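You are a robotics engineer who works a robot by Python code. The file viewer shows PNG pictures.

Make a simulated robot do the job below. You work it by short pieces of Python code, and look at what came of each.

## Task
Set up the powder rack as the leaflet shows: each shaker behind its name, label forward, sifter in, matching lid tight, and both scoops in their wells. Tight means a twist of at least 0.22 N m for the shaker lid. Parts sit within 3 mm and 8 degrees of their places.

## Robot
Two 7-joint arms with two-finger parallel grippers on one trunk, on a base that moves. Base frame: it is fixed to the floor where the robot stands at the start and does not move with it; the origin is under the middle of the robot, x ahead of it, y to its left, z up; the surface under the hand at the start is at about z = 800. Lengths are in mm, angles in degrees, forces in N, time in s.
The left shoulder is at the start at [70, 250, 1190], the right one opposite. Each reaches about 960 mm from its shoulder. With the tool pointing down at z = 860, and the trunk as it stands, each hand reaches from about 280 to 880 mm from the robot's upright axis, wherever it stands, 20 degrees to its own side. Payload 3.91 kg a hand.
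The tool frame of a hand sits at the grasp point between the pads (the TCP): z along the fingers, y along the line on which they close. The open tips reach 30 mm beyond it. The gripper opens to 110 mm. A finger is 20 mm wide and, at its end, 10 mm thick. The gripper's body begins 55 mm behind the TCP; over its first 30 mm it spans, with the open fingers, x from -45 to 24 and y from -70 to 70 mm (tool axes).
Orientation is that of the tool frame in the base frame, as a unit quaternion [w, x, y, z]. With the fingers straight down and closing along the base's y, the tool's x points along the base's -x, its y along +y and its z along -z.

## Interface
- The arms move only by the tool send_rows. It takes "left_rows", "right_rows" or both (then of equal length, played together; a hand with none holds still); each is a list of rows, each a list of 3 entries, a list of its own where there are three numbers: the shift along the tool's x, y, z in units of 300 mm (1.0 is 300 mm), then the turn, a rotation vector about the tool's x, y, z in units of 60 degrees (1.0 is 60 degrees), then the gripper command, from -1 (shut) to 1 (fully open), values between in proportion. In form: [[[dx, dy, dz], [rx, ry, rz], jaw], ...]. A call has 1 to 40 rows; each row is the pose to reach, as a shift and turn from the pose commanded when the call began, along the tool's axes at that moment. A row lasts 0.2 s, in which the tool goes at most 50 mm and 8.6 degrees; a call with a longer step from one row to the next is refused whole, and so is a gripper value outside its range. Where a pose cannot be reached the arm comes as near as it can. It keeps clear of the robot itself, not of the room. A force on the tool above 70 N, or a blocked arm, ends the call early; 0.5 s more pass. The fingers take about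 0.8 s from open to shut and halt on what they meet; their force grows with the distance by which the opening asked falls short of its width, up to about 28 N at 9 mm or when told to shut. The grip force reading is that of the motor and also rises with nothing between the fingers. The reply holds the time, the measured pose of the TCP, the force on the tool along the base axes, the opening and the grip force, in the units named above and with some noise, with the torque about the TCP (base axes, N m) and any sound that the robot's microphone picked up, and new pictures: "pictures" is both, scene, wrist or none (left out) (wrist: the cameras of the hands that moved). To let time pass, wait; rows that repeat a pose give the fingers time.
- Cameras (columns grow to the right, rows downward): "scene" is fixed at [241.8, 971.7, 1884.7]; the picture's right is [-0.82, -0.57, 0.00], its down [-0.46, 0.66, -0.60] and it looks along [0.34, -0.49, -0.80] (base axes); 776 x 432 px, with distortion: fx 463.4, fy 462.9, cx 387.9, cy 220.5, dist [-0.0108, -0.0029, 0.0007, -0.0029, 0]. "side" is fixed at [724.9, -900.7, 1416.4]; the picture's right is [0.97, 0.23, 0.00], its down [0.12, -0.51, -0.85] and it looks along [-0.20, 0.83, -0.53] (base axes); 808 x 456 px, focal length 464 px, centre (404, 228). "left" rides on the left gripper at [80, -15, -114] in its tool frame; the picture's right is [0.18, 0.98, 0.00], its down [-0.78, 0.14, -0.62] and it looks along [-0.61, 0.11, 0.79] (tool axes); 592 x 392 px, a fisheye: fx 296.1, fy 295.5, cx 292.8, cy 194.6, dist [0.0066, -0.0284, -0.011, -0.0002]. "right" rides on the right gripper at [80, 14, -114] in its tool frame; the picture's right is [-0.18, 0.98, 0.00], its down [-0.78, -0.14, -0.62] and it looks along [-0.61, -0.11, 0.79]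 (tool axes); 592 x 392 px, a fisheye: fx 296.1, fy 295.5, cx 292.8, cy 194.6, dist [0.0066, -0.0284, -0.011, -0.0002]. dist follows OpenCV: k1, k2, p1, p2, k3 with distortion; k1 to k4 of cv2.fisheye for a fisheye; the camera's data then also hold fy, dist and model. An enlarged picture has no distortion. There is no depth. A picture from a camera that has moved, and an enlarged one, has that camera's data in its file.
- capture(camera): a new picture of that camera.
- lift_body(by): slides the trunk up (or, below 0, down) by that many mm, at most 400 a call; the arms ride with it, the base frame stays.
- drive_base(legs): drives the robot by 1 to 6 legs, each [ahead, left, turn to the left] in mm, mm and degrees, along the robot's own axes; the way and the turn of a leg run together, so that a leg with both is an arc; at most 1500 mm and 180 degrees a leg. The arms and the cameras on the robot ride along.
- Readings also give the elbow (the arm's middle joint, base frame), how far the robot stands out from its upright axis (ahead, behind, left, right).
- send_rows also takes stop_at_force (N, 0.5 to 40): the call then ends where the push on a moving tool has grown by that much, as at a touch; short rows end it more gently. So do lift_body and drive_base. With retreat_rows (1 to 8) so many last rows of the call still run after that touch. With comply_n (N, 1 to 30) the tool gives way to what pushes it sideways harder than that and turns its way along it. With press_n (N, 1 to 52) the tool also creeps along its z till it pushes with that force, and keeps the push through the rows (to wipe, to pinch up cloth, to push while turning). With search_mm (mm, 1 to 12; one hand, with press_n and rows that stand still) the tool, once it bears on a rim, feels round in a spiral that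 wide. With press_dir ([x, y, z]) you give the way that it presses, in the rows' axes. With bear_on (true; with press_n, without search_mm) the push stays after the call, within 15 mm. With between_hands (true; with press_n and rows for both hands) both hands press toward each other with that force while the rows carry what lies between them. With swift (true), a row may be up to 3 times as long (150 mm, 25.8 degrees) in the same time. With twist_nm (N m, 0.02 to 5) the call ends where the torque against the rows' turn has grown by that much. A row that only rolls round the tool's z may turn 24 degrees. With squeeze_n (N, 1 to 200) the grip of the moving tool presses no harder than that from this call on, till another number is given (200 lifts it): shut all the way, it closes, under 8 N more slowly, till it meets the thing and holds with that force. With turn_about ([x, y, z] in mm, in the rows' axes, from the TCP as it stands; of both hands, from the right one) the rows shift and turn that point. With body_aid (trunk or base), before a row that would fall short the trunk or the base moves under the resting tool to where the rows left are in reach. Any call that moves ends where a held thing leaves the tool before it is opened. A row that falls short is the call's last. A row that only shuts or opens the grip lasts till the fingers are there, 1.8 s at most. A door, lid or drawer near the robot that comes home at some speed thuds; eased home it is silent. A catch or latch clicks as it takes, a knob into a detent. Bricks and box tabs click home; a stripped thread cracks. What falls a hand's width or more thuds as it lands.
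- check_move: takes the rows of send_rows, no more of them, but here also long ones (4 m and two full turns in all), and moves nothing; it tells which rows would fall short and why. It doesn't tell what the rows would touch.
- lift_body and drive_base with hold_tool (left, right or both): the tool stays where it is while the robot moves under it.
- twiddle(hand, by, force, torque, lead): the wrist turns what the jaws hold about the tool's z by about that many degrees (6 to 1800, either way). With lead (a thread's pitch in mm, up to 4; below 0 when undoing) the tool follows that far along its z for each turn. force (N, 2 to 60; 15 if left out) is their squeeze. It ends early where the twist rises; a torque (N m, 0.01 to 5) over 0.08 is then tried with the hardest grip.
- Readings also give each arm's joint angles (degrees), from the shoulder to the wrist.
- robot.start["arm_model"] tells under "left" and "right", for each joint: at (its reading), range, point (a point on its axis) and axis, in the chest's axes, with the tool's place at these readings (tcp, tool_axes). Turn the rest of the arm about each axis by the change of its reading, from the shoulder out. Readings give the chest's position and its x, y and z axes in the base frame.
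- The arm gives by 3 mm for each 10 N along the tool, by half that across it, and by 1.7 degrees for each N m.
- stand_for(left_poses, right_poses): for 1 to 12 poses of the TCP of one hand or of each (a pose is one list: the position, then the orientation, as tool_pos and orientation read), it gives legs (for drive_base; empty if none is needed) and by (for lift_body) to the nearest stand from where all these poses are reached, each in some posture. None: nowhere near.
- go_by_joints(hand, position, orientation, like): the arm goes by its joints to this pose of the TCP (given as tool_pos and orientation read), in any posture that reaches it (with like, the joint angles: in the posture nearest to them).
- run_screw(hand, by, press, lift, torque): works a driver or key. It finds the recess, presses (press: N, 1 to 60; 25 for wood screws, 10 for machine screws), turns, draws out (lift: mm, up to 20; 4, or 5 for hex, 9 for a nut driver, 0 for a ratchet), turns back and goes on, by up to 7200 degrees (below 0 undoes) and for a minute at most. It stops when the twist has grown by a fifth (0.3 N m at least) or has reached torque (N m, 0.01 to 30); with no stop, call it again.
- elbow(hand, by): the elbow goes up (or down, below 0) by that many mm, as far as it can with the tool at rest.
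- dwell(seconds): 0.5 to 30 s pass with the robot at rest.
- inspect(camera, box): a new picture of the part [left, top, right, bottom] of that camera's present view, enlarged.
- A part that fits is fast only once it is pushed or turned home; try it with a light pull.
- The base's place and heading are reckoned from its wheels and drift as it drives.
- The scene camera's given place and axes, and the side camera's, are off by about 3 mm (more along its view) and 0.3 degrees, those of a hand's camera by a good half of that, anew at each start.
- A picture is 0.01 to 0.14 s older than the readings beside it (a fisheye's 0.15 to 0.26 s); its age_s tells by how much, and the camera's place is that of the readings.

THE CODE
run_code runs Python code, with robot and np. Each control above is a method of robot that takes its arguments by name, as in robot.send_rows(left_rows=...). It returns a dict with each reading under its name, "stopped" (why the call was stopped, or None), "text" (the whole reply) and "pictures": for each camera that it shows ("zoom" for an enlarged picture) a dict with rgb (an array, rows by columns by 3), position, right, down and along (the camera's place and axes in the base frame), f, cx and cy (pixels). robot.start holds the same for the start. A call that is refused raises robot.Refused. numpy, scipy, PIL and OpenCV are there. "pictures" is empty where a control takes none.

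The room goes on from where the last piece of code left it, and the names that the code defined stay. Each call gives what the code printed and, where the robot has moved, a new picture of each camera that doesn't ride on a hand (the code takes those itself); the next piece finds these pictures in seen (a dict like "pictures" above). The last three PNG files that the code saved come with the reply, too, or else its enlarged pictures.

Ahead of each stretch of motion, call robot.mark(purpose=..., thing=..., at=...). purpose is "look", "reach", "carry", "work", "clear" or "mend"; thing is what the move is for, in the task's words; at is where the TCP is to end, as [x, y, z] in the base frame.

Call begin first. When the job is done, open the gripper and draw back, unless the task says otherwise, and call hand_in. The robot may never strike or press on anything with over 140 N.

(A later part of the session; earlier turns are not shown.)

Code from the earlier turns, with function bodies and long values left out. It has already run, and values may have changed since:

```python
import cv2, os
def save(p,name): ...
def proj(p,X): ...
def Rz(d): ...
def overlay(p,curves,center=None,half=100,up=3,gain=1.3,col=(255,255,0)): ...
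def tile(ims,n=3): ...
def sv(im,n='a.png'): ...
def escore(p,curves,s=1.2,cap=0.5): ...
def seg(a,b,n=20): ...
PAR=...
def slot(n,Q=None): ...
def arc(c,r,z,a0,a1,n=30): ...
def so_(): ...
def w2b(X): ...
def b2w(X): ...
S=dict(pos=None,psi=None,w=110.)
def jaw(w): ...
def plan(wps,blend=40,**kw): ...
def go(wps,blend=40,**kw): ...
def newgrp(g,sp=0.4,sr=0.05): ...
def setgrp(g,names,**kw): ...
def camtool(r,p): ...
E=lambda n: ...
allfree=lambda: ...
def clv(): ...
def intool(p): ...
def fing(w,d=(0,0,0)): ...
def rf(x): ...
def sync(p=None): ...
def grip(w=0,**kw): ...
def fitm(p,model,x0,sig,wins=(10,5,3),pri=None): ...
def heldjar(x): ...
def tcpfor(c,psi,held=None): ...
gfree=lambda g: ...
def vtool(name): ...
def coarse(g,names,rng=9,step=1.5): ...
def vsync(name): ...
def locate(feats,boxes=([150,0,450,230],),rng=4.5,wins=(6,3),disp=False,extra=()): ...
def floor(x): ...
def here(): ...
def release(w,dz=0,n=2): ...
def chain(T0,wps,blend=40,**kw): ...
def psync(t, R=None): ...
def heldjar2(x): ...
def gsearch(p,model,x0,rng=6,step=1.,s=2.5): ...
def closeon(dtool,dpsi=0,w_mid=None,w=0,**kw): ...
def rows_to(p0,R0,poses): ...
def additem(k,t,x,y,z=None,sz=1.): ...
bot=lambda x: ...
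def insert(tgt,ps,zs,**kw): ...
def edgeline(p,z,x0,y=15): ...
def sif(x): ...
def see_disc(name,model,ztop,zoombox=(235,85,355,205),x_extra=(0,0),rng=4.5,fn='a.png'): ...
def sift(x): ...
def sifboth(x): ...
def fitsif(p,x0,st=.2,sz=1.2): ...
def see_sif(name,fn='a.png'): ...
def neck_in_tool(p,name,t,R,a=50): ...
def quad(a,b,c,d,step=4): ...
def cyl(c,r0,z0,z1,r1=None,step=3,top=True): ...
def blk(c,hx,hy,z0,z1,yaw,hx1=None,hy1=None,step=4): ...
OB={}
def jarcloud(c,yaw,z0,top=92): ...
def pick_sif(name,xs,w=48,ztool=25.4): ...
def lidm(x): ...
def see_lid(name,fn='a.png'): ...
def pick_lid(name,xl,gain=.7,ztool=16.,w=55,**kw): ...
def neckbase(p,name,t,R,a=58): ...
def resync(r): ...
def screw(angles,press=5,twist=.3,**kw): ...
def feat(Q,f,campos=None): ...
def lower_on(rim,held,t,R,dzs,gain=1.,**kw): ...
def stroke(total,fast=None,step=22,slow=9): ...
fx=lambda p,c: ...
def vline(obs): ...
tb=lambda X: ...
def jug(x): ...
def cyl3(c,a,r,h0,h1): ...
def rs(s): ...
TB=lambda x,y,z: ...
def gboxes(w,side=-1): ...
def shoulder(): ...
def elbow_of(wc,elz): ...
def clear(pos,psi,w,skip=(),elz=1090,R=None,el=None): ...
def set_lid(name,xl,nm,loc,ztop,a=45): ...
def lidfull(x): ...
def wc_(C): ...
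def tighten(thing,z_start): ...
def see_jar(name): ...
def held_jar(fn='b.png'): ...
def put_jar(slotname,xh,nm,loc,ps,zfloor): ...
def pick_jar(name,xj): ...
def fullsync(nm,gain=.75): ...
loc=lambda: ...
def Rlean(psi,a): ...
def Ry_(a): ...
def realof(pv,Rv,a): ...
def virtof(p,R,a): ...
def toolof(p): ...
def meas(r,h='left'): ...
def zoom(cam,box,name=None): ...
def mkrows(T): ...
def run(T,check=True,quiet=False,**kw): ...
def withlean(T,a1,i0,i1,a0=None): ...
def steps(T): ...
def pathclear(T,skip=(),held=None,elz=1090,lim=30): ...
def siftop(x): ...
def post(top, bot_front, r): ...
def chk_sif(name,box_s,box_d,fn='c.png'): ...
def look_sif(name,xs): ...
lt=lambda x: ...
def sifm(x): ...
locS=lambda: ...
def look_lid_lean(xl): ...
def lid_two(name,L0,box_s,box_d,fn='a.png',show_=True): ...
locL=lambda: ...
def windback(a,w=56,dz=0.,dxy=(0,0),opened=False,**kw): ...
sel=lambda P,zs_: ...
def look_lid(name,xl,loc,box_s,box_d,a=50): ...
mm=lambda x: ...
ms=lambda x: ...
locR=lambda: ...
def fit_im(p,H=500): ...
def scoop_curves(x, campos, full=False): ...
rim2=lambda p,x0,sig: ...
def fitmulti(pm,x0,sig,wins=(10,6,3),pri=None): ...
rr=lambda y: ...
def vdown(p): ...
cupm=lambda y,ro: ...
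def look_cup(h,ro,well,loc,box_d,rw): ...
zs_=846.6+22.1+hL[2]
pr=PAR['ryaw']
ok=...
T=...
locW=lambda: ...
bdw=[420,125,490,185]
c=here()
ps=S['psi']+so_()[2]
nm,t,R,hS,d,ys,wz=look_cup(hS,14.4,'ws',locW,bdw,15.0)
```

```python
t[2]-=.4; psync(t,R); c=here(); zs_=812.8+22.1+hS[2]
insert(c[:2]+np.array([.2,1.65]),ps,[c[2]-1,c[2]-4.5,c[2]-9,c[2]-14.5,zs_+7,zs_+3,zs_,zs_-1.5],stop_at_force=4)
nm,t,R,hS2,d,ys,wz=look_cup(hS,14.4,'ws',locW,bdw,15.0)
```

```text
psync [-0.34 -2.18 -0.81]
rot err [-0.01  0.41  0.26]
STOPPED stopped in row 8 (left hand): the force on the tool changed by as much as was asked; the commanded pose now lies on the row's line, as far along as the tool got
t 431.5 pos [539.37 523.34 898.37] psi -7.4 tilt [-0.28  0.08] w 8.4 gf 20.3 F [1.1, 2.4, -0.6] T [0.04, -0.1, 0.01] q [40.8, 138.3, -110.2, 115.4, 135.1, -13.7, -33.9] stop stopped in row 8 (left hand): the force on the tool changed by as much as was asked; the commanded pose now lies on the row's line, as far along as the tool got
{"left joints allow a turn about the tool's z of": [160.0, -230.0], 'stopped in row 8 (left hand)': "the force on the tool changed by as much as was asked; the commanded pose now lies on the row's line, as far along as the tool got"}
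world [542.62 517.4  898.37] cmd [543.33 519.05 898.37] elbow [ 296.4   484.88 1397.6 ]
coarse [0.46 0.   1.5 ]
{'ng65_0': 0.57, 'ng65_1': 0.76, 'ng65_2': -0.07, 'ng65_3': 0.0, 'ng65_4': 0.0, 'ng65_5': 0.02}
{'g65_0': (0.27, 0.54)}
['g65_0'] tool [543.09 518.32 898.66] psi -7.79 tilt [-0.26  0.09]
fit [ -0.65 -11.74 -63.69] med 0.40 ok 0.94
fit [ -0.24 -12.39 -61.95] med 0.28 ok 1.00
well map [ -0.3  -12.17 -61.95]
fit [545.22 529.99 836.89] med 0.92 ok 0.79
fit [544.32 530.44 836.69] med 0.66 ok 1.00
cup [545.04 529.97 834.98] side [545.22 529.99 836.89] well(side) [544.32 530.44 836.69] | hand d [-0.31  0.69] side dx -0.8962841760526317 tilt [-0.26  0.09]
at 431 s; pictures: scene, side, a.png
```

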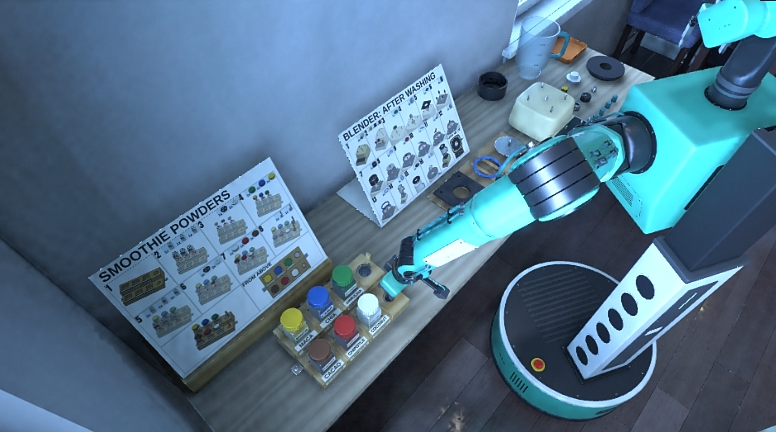

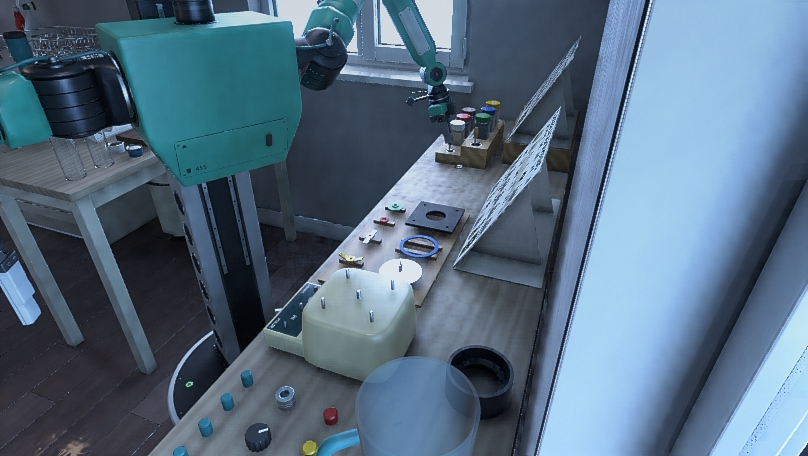

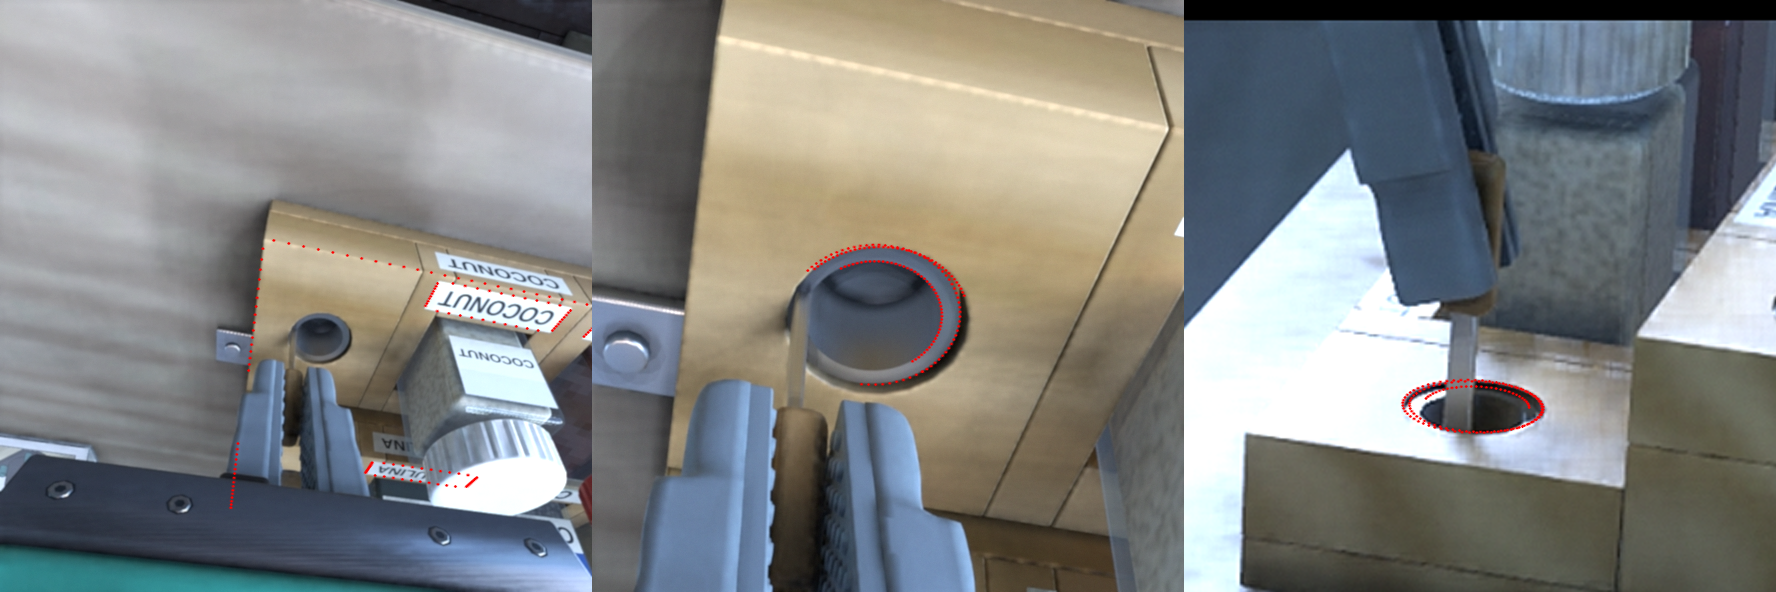

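```python
fullsync(nm); c=here(); ps=S['psi']+so_()[2]; print(c,ps); assert abs(c[2]-898.6)<1
gw=slot('ws')[:2]+(Rz(-98)@[11.5,0,0])[:2]; OB['scoopSw']=blk(gw,5,5,835,899,-8,step=2)
T0=release(28,0,2)
T=chain(T0,[[c[0],c[1],955,ps,28,.8],[c[0]+8,c[1]-60,990,ps-4,60],[590,290,1020,-25,110]],blend=[15,40])
T=withlean(T,0,4,len(T)-1); steps(T)
assert pathclear(T[2:],skip=('scoopSw',),elz=1250)>15
pathclear(T[1:8],elz=1300)
robot.mark(purpose='clear',thing='small scoop',at=list(w2b(np.array([590,290,1020.]))))
run(T)
save(zoom('scene',[265,235,425,395]),'a.png'); save(zoom('side',[420,85,520,185]),'b.png')
```

```text
fullsync [-0.24 -0.73  0.29] [0.09 0.26 0.25]
[543.09 518.32 898.66] -7.852134530823726
rows 13 max step 41.6 mm 4.4 deg
clearance [('Rcoco', (29.2, 'fing+', [543.0, 518.0, 924.0, -8.0]))]
clearance [('scoopSw', (8.3, 'tip+', [543.0, 518.0, 905.0, -8.0])), ('Rcoco', (28.0, 'fing+', [543.0, 518.0, 905.0, -8.0]))]
Traceback (most recent call last):
  File "code187", line 9, in <module>
    run(T)
    ~~~^^^
  File "code119", line 23, in run
    if 'would fall short' in c['text']: raise RuntimeError(c['text'])
                                        ^^^^^^^^^^^^^^^^^^^^^^^^^^^^^
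RuntimeError: left hand would fall short: row 6, 7, 8, 9, 10 (row 6: joint 2, 5 at its end (1 is at the shoulder); short by 11.0 mm and 1.0 degrees; another posture of the arm reaches the last pose; with body_aid the robot looks for a place from which the rows are in reach)
at 431 s; pictures: scene, side
```

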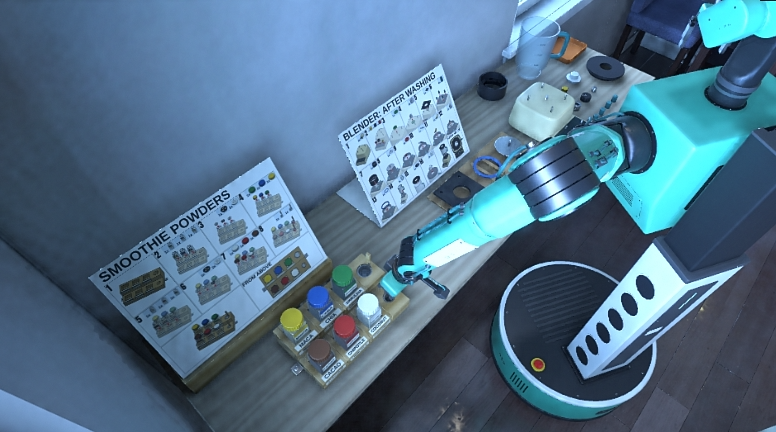

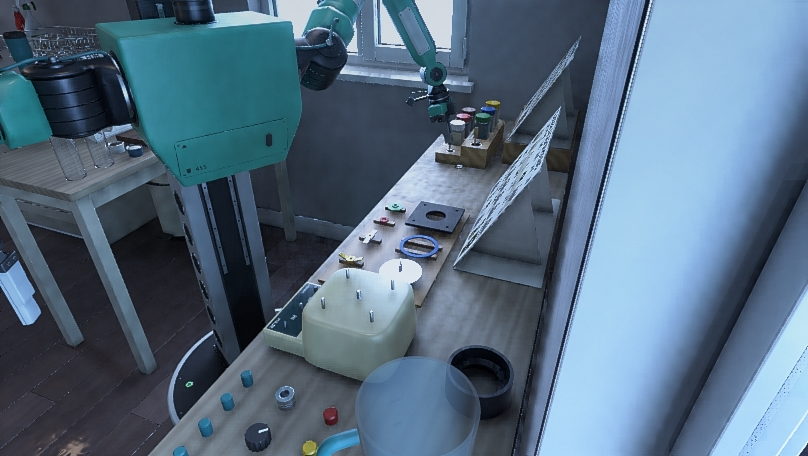

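```python
ok=None
for z1,mid,end,i0,i1 in [(948,(20,-55,958),(610,280,985),3,9),(945,(25,-50,955),(620,280,975),3,8),(945,(15,-60,950),(620,280,965),2,7)]:
    T=chain(T0,[[c[0],c[1],z1,ps,28,.8],[c[0]+mid[0],c[1]+mid[1],mid[2],ps-6,56],[*end,-30,110]],blend=[10,40])
    T=withlean(T,0,i0,i1); tx=robot.check_move(left_rows=mkrows(T))['text']; steps(T); print(tx[:140])
    v=pathclear(T[1:],elz=1250)
    if 'fall short' not in tx and v>7.5 and ok is None: ok=T
assert ok is not None
robot.mark(purpose='clear',thing='small scoop',at=list(w2b(ok[-1,:3])))
run(ok)
save(zoom('scene',[265,235,425,395]),'a.png'); save(zoom('side',[420,85,520,185]),'b.png')
```

```text
rows 12 max step 47.7 mm 5.7 deg
every row is in reach
clearance [('scoopSw', (8.1, 'tip+', [543.0, 518.0, 928.0, -8.0])), ('Rcoco', (28.0, 'fing+', [543.0, 518.0, 906.0, -8.0]))]
rows 12 max step 47.6 mm 6.3 deg
every row is in reach
clearance [('scoopSw', (7.8, 'tip+', [543.0, 518.0, 928.0, -8.0])), ('Rcoco', (28.0, 'fing+', [543.0, 518.0, 906.0, -8.0]))]
rows 12 max step 47.3 mm 6.5 deg
every row is in reach
clearance [('scoopSw', (7.8, 'tip+', [543.0, 518.0, 927.0, -8.0])), ('Rcoco', (28.0, 'fing+', [543.0, 518.0, 906.0, -8.0]))]
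t 434.2 pos [607.4 284.6 986.1] psi -29.3 tilt [ 0.05 -0.25] w 109.2 gf 0.0 F [-0.5, -0.7, -0.8] T [-0.05, 0.01, 0.02] q [8.0, 139.9, -56.0, 130.7, 120.9, -33.2, 1.4] stop None
{"left joints allow a turn about the tool's z of": [180.0, -190.0]}
world [608.88 278.16 986.1 ] cmd [610. 280. 985.] elbow [ 418.38  372.98 1478.6 ]
at 434 s; pictures: scene, side, a.png, b.png
```

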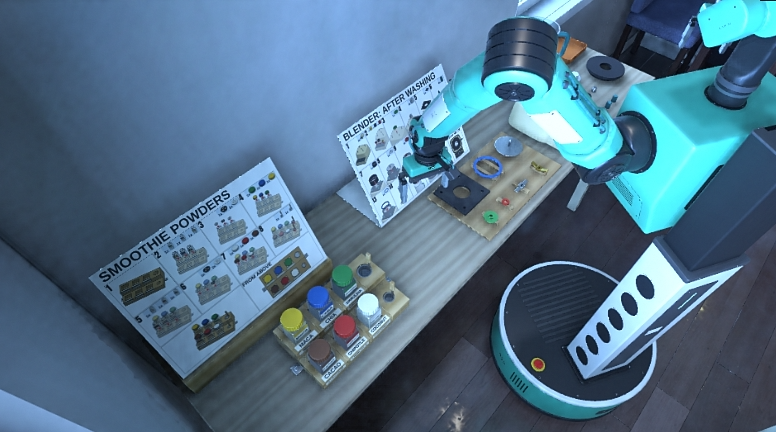

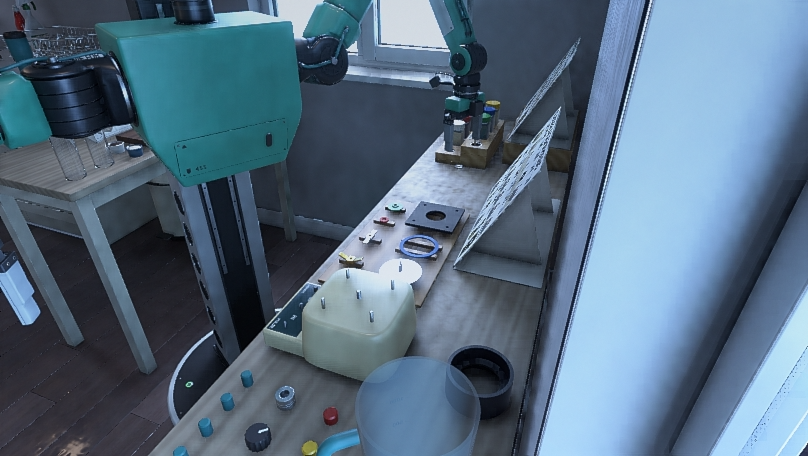

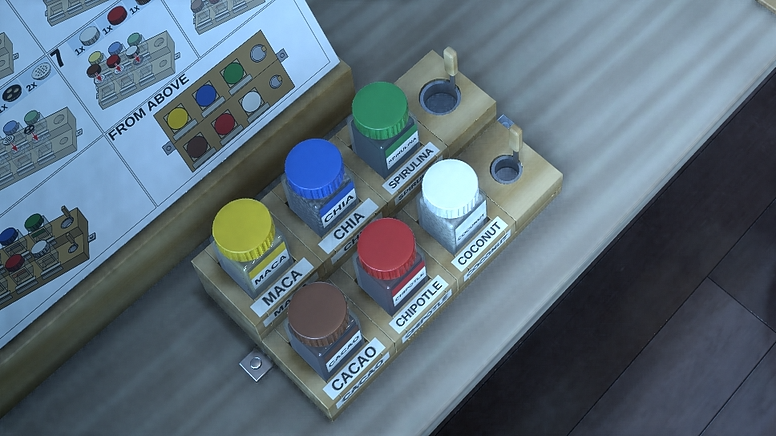

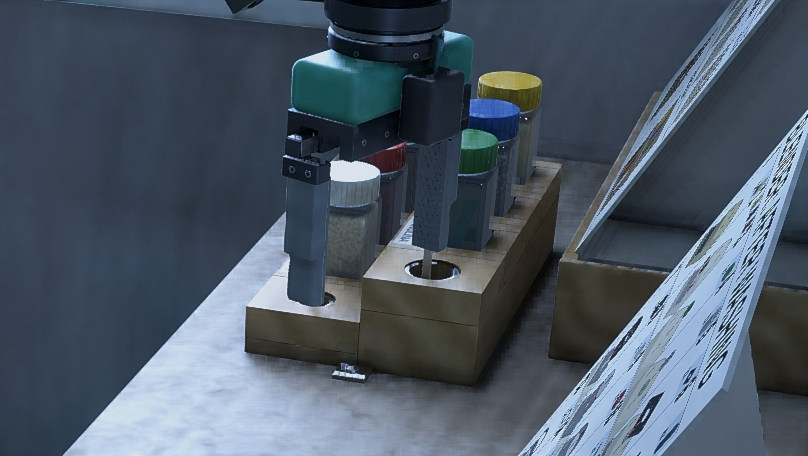

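```python
ims=[]
for n in ('maca','chia','spir','cacao','chip','coco'):
    s=slot(n); zt=s[2]-24+96.7; P=np.array([s[0],s[1],zt]); full=fx(robot.capture(camera='scene')['pictures']['scene'],'s') if n=='maca' else full
    u,v=proj(full,P-[0,0,25])[0]; a=fx(zoom('scene',[int(u-40),int(v-36),int(u+40),int(v+36)]),'s')
    k=np.degrees(np.arctan2(P[1]-a['position'][1],P[0]-a['position'][0]))
    ml=lambda x:[arc(x,23.35,x[2]-.4,k-85,k+85,50),arc(x,23.7,x[2]-17.7,k+125,k+235,40)]
    x=fitm(a,ml,P,[2,2,.6],wins=(6,4,3))
    # front face's top edge of the label band as the heading
    ed=lambda y:[seg([-22.75,-16,0],[-22.75,16,0],24)@Rz(y[0]).T+[x[0],x[1],s[2]-24+y[1]]]
    cand=max(((escore(a,ed([yy,zz_]),1.5,cap=.3),yy,zz_) for yy in np.arange(-16,0.1,1) for zz_ in np.arange(52,70,.5)))
    y=fitm(a,ed,cand[1:],[5,2],wins=(3,2))
    print(n,'lid off',np.round(x-P,1),'heading off %.1f'%(y[0]-PAR['ryaw']))
    ims.append(overlay(a,ml(x)+ed(y),center=P-[0,0,28],half=160,up=1.25,gain=1.1,col=(255,0,0)))
sv(tile(ims,3),'a.png')
a=fx(zoom('scene',[345,245,415,315]),'s'); cs=[]
for w,ro,dd in (('wl',18.9,16),('ws',14.4,11.5)):
    s=slot(w); cs+=scoop_curves(np.r_[s[:2],s[2]-1.8,ro,ro-3,PAR['ryaw']-90,dd,4.7,s[2]-1.8+62.5,s[2]-1.8],a['position'])[1:]
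sv(overlay(a,cs,up=1.6,gain=1.1,col=(255,0,0)),'b.png')
s0=robot.start['pictures']; now=robot.capture(camera='side')['pictures']['side']['rgb']
crop=lambda im:cv2.resize(im[190:456,150:580],None,fx=1.7,fy=1.7,interpolation=cv2.INTER_CUBIC)
sv(np.hstack([crop(s0['side']['rgb']),crop(now)]),'c.png')
```

```text
fit [659.25 737.82 943.45] med 0.26 ok 1.00
fit [-7.75 54.08] med 0.06 ok 1.00
maca lid off [ 0.6 -0.   0.2] heading off 0.3
fit [647.72 662.66 943.45] med 0.49 ok 0.99
fit [-7.77 53.95] med 0.03 ok 1.00
chia lid off [-0.3 -0.1  0.2] heading off 0.3
fit [637.24 587.43 943.35] med 0.25 ok 1.00
fit [-7.87 54.23] med 0.05 ok 1.00
spir lid off [-0.2 -0.4  0.1] heading off 0.2
fit [576.07 749.78 909.56] med 0.72 ok 0.94
fit [-6.74 53.22] med 0.04 ok 1.00
cacao lid off [0.4 0.2 0.1] heading off 1.3
fit [565.49 673.98 909.57] med 0.26 ok 1.00
fit [-7.69 53.75] med 0.05 ok 1.00
chip lid off [ 0.4 -0.5  0.2] heading off 0.4
fit [554.64 599.6  909.58] med 0.49 ok 1.00
fit [-7.73 67.64] med 0.02 ok 1.00
coco lid off [0.1 0.1 0.2] heading off 0.3
at 434 s; pictures: a.png, b.png, c.png
```

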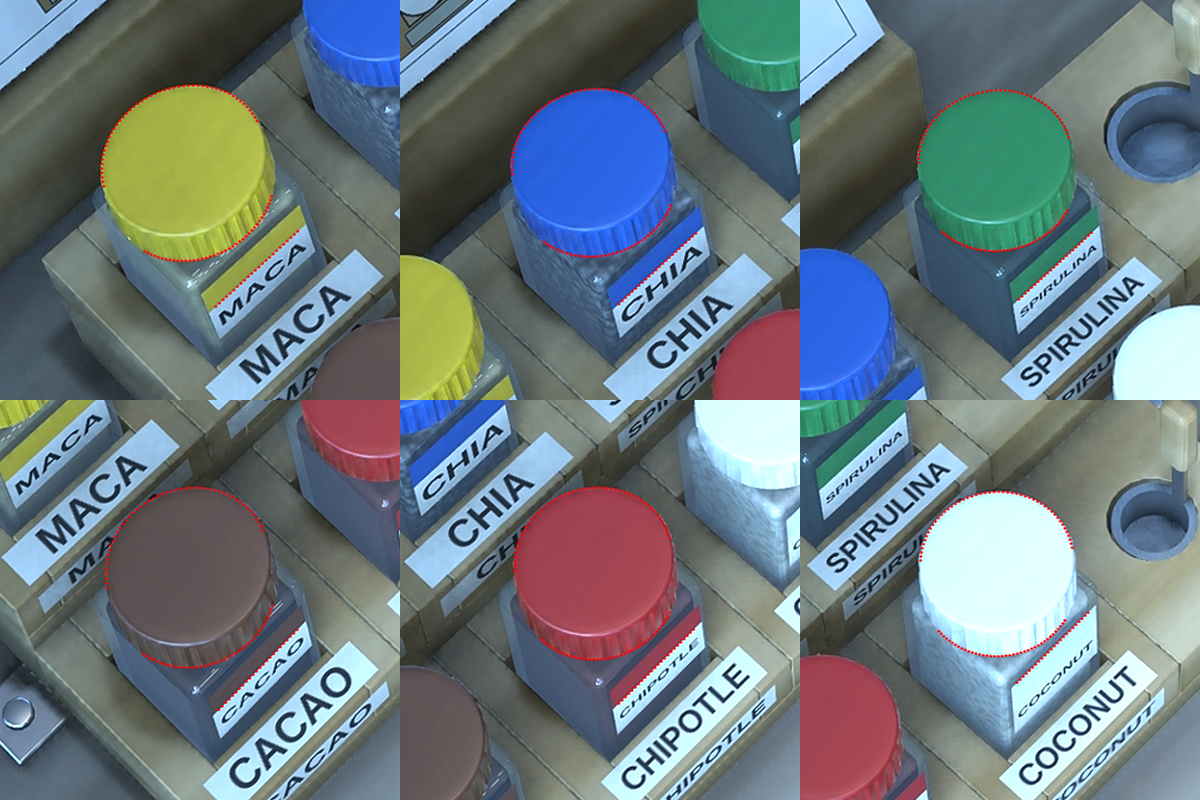

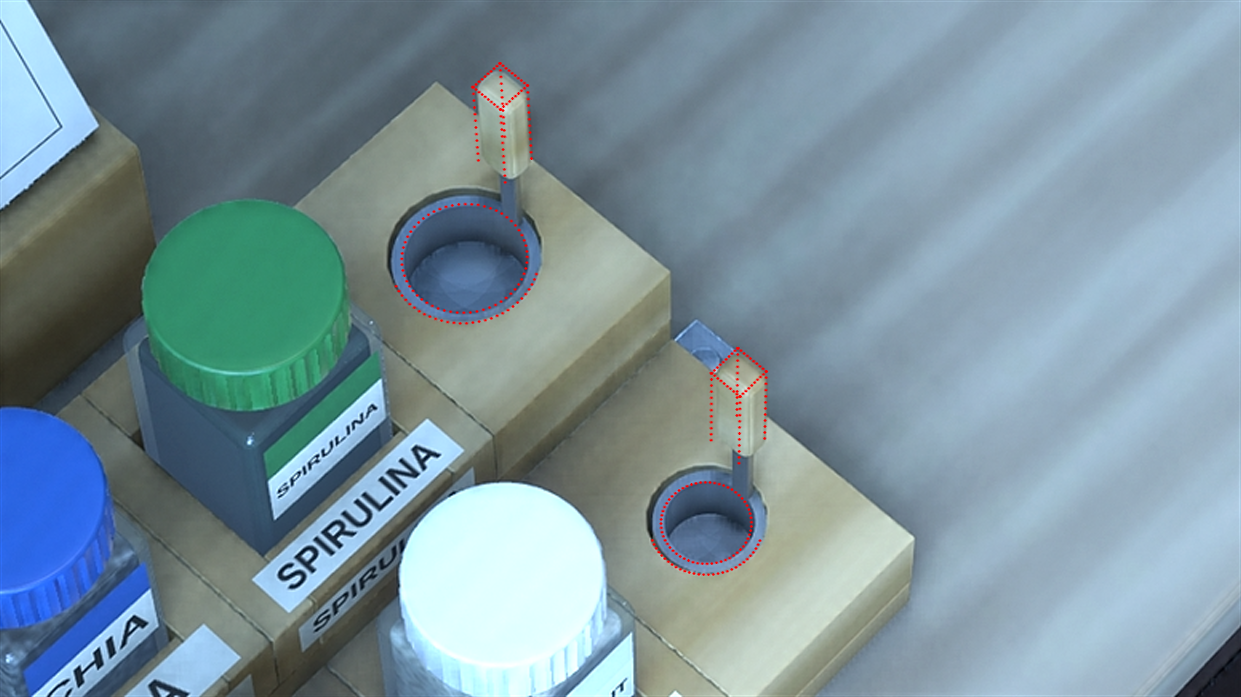

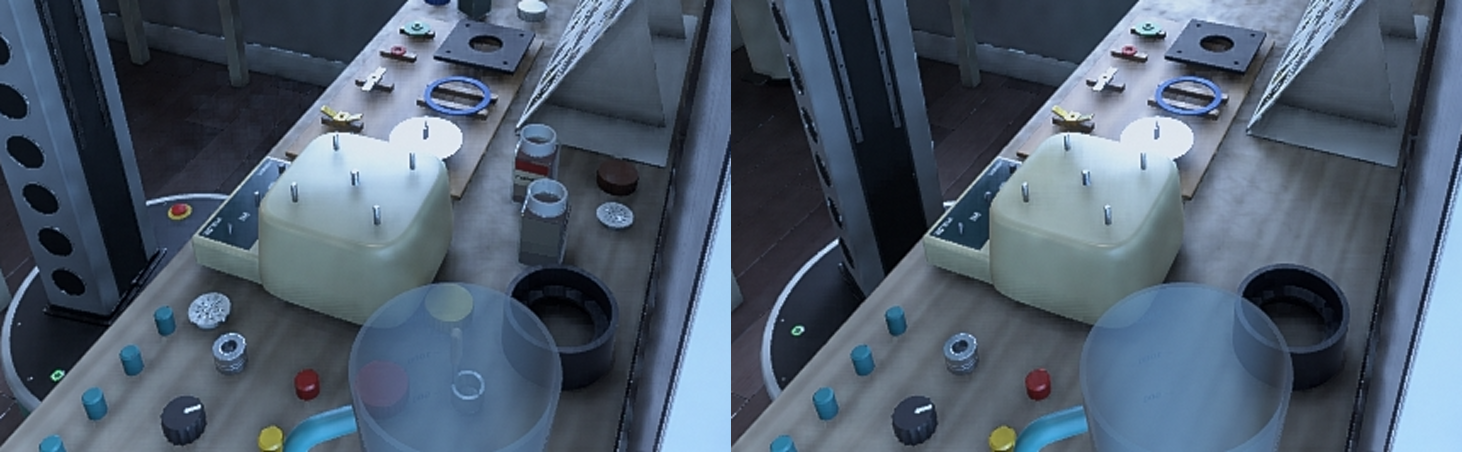

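Request:
hand_in()

```text
Handed in.
```

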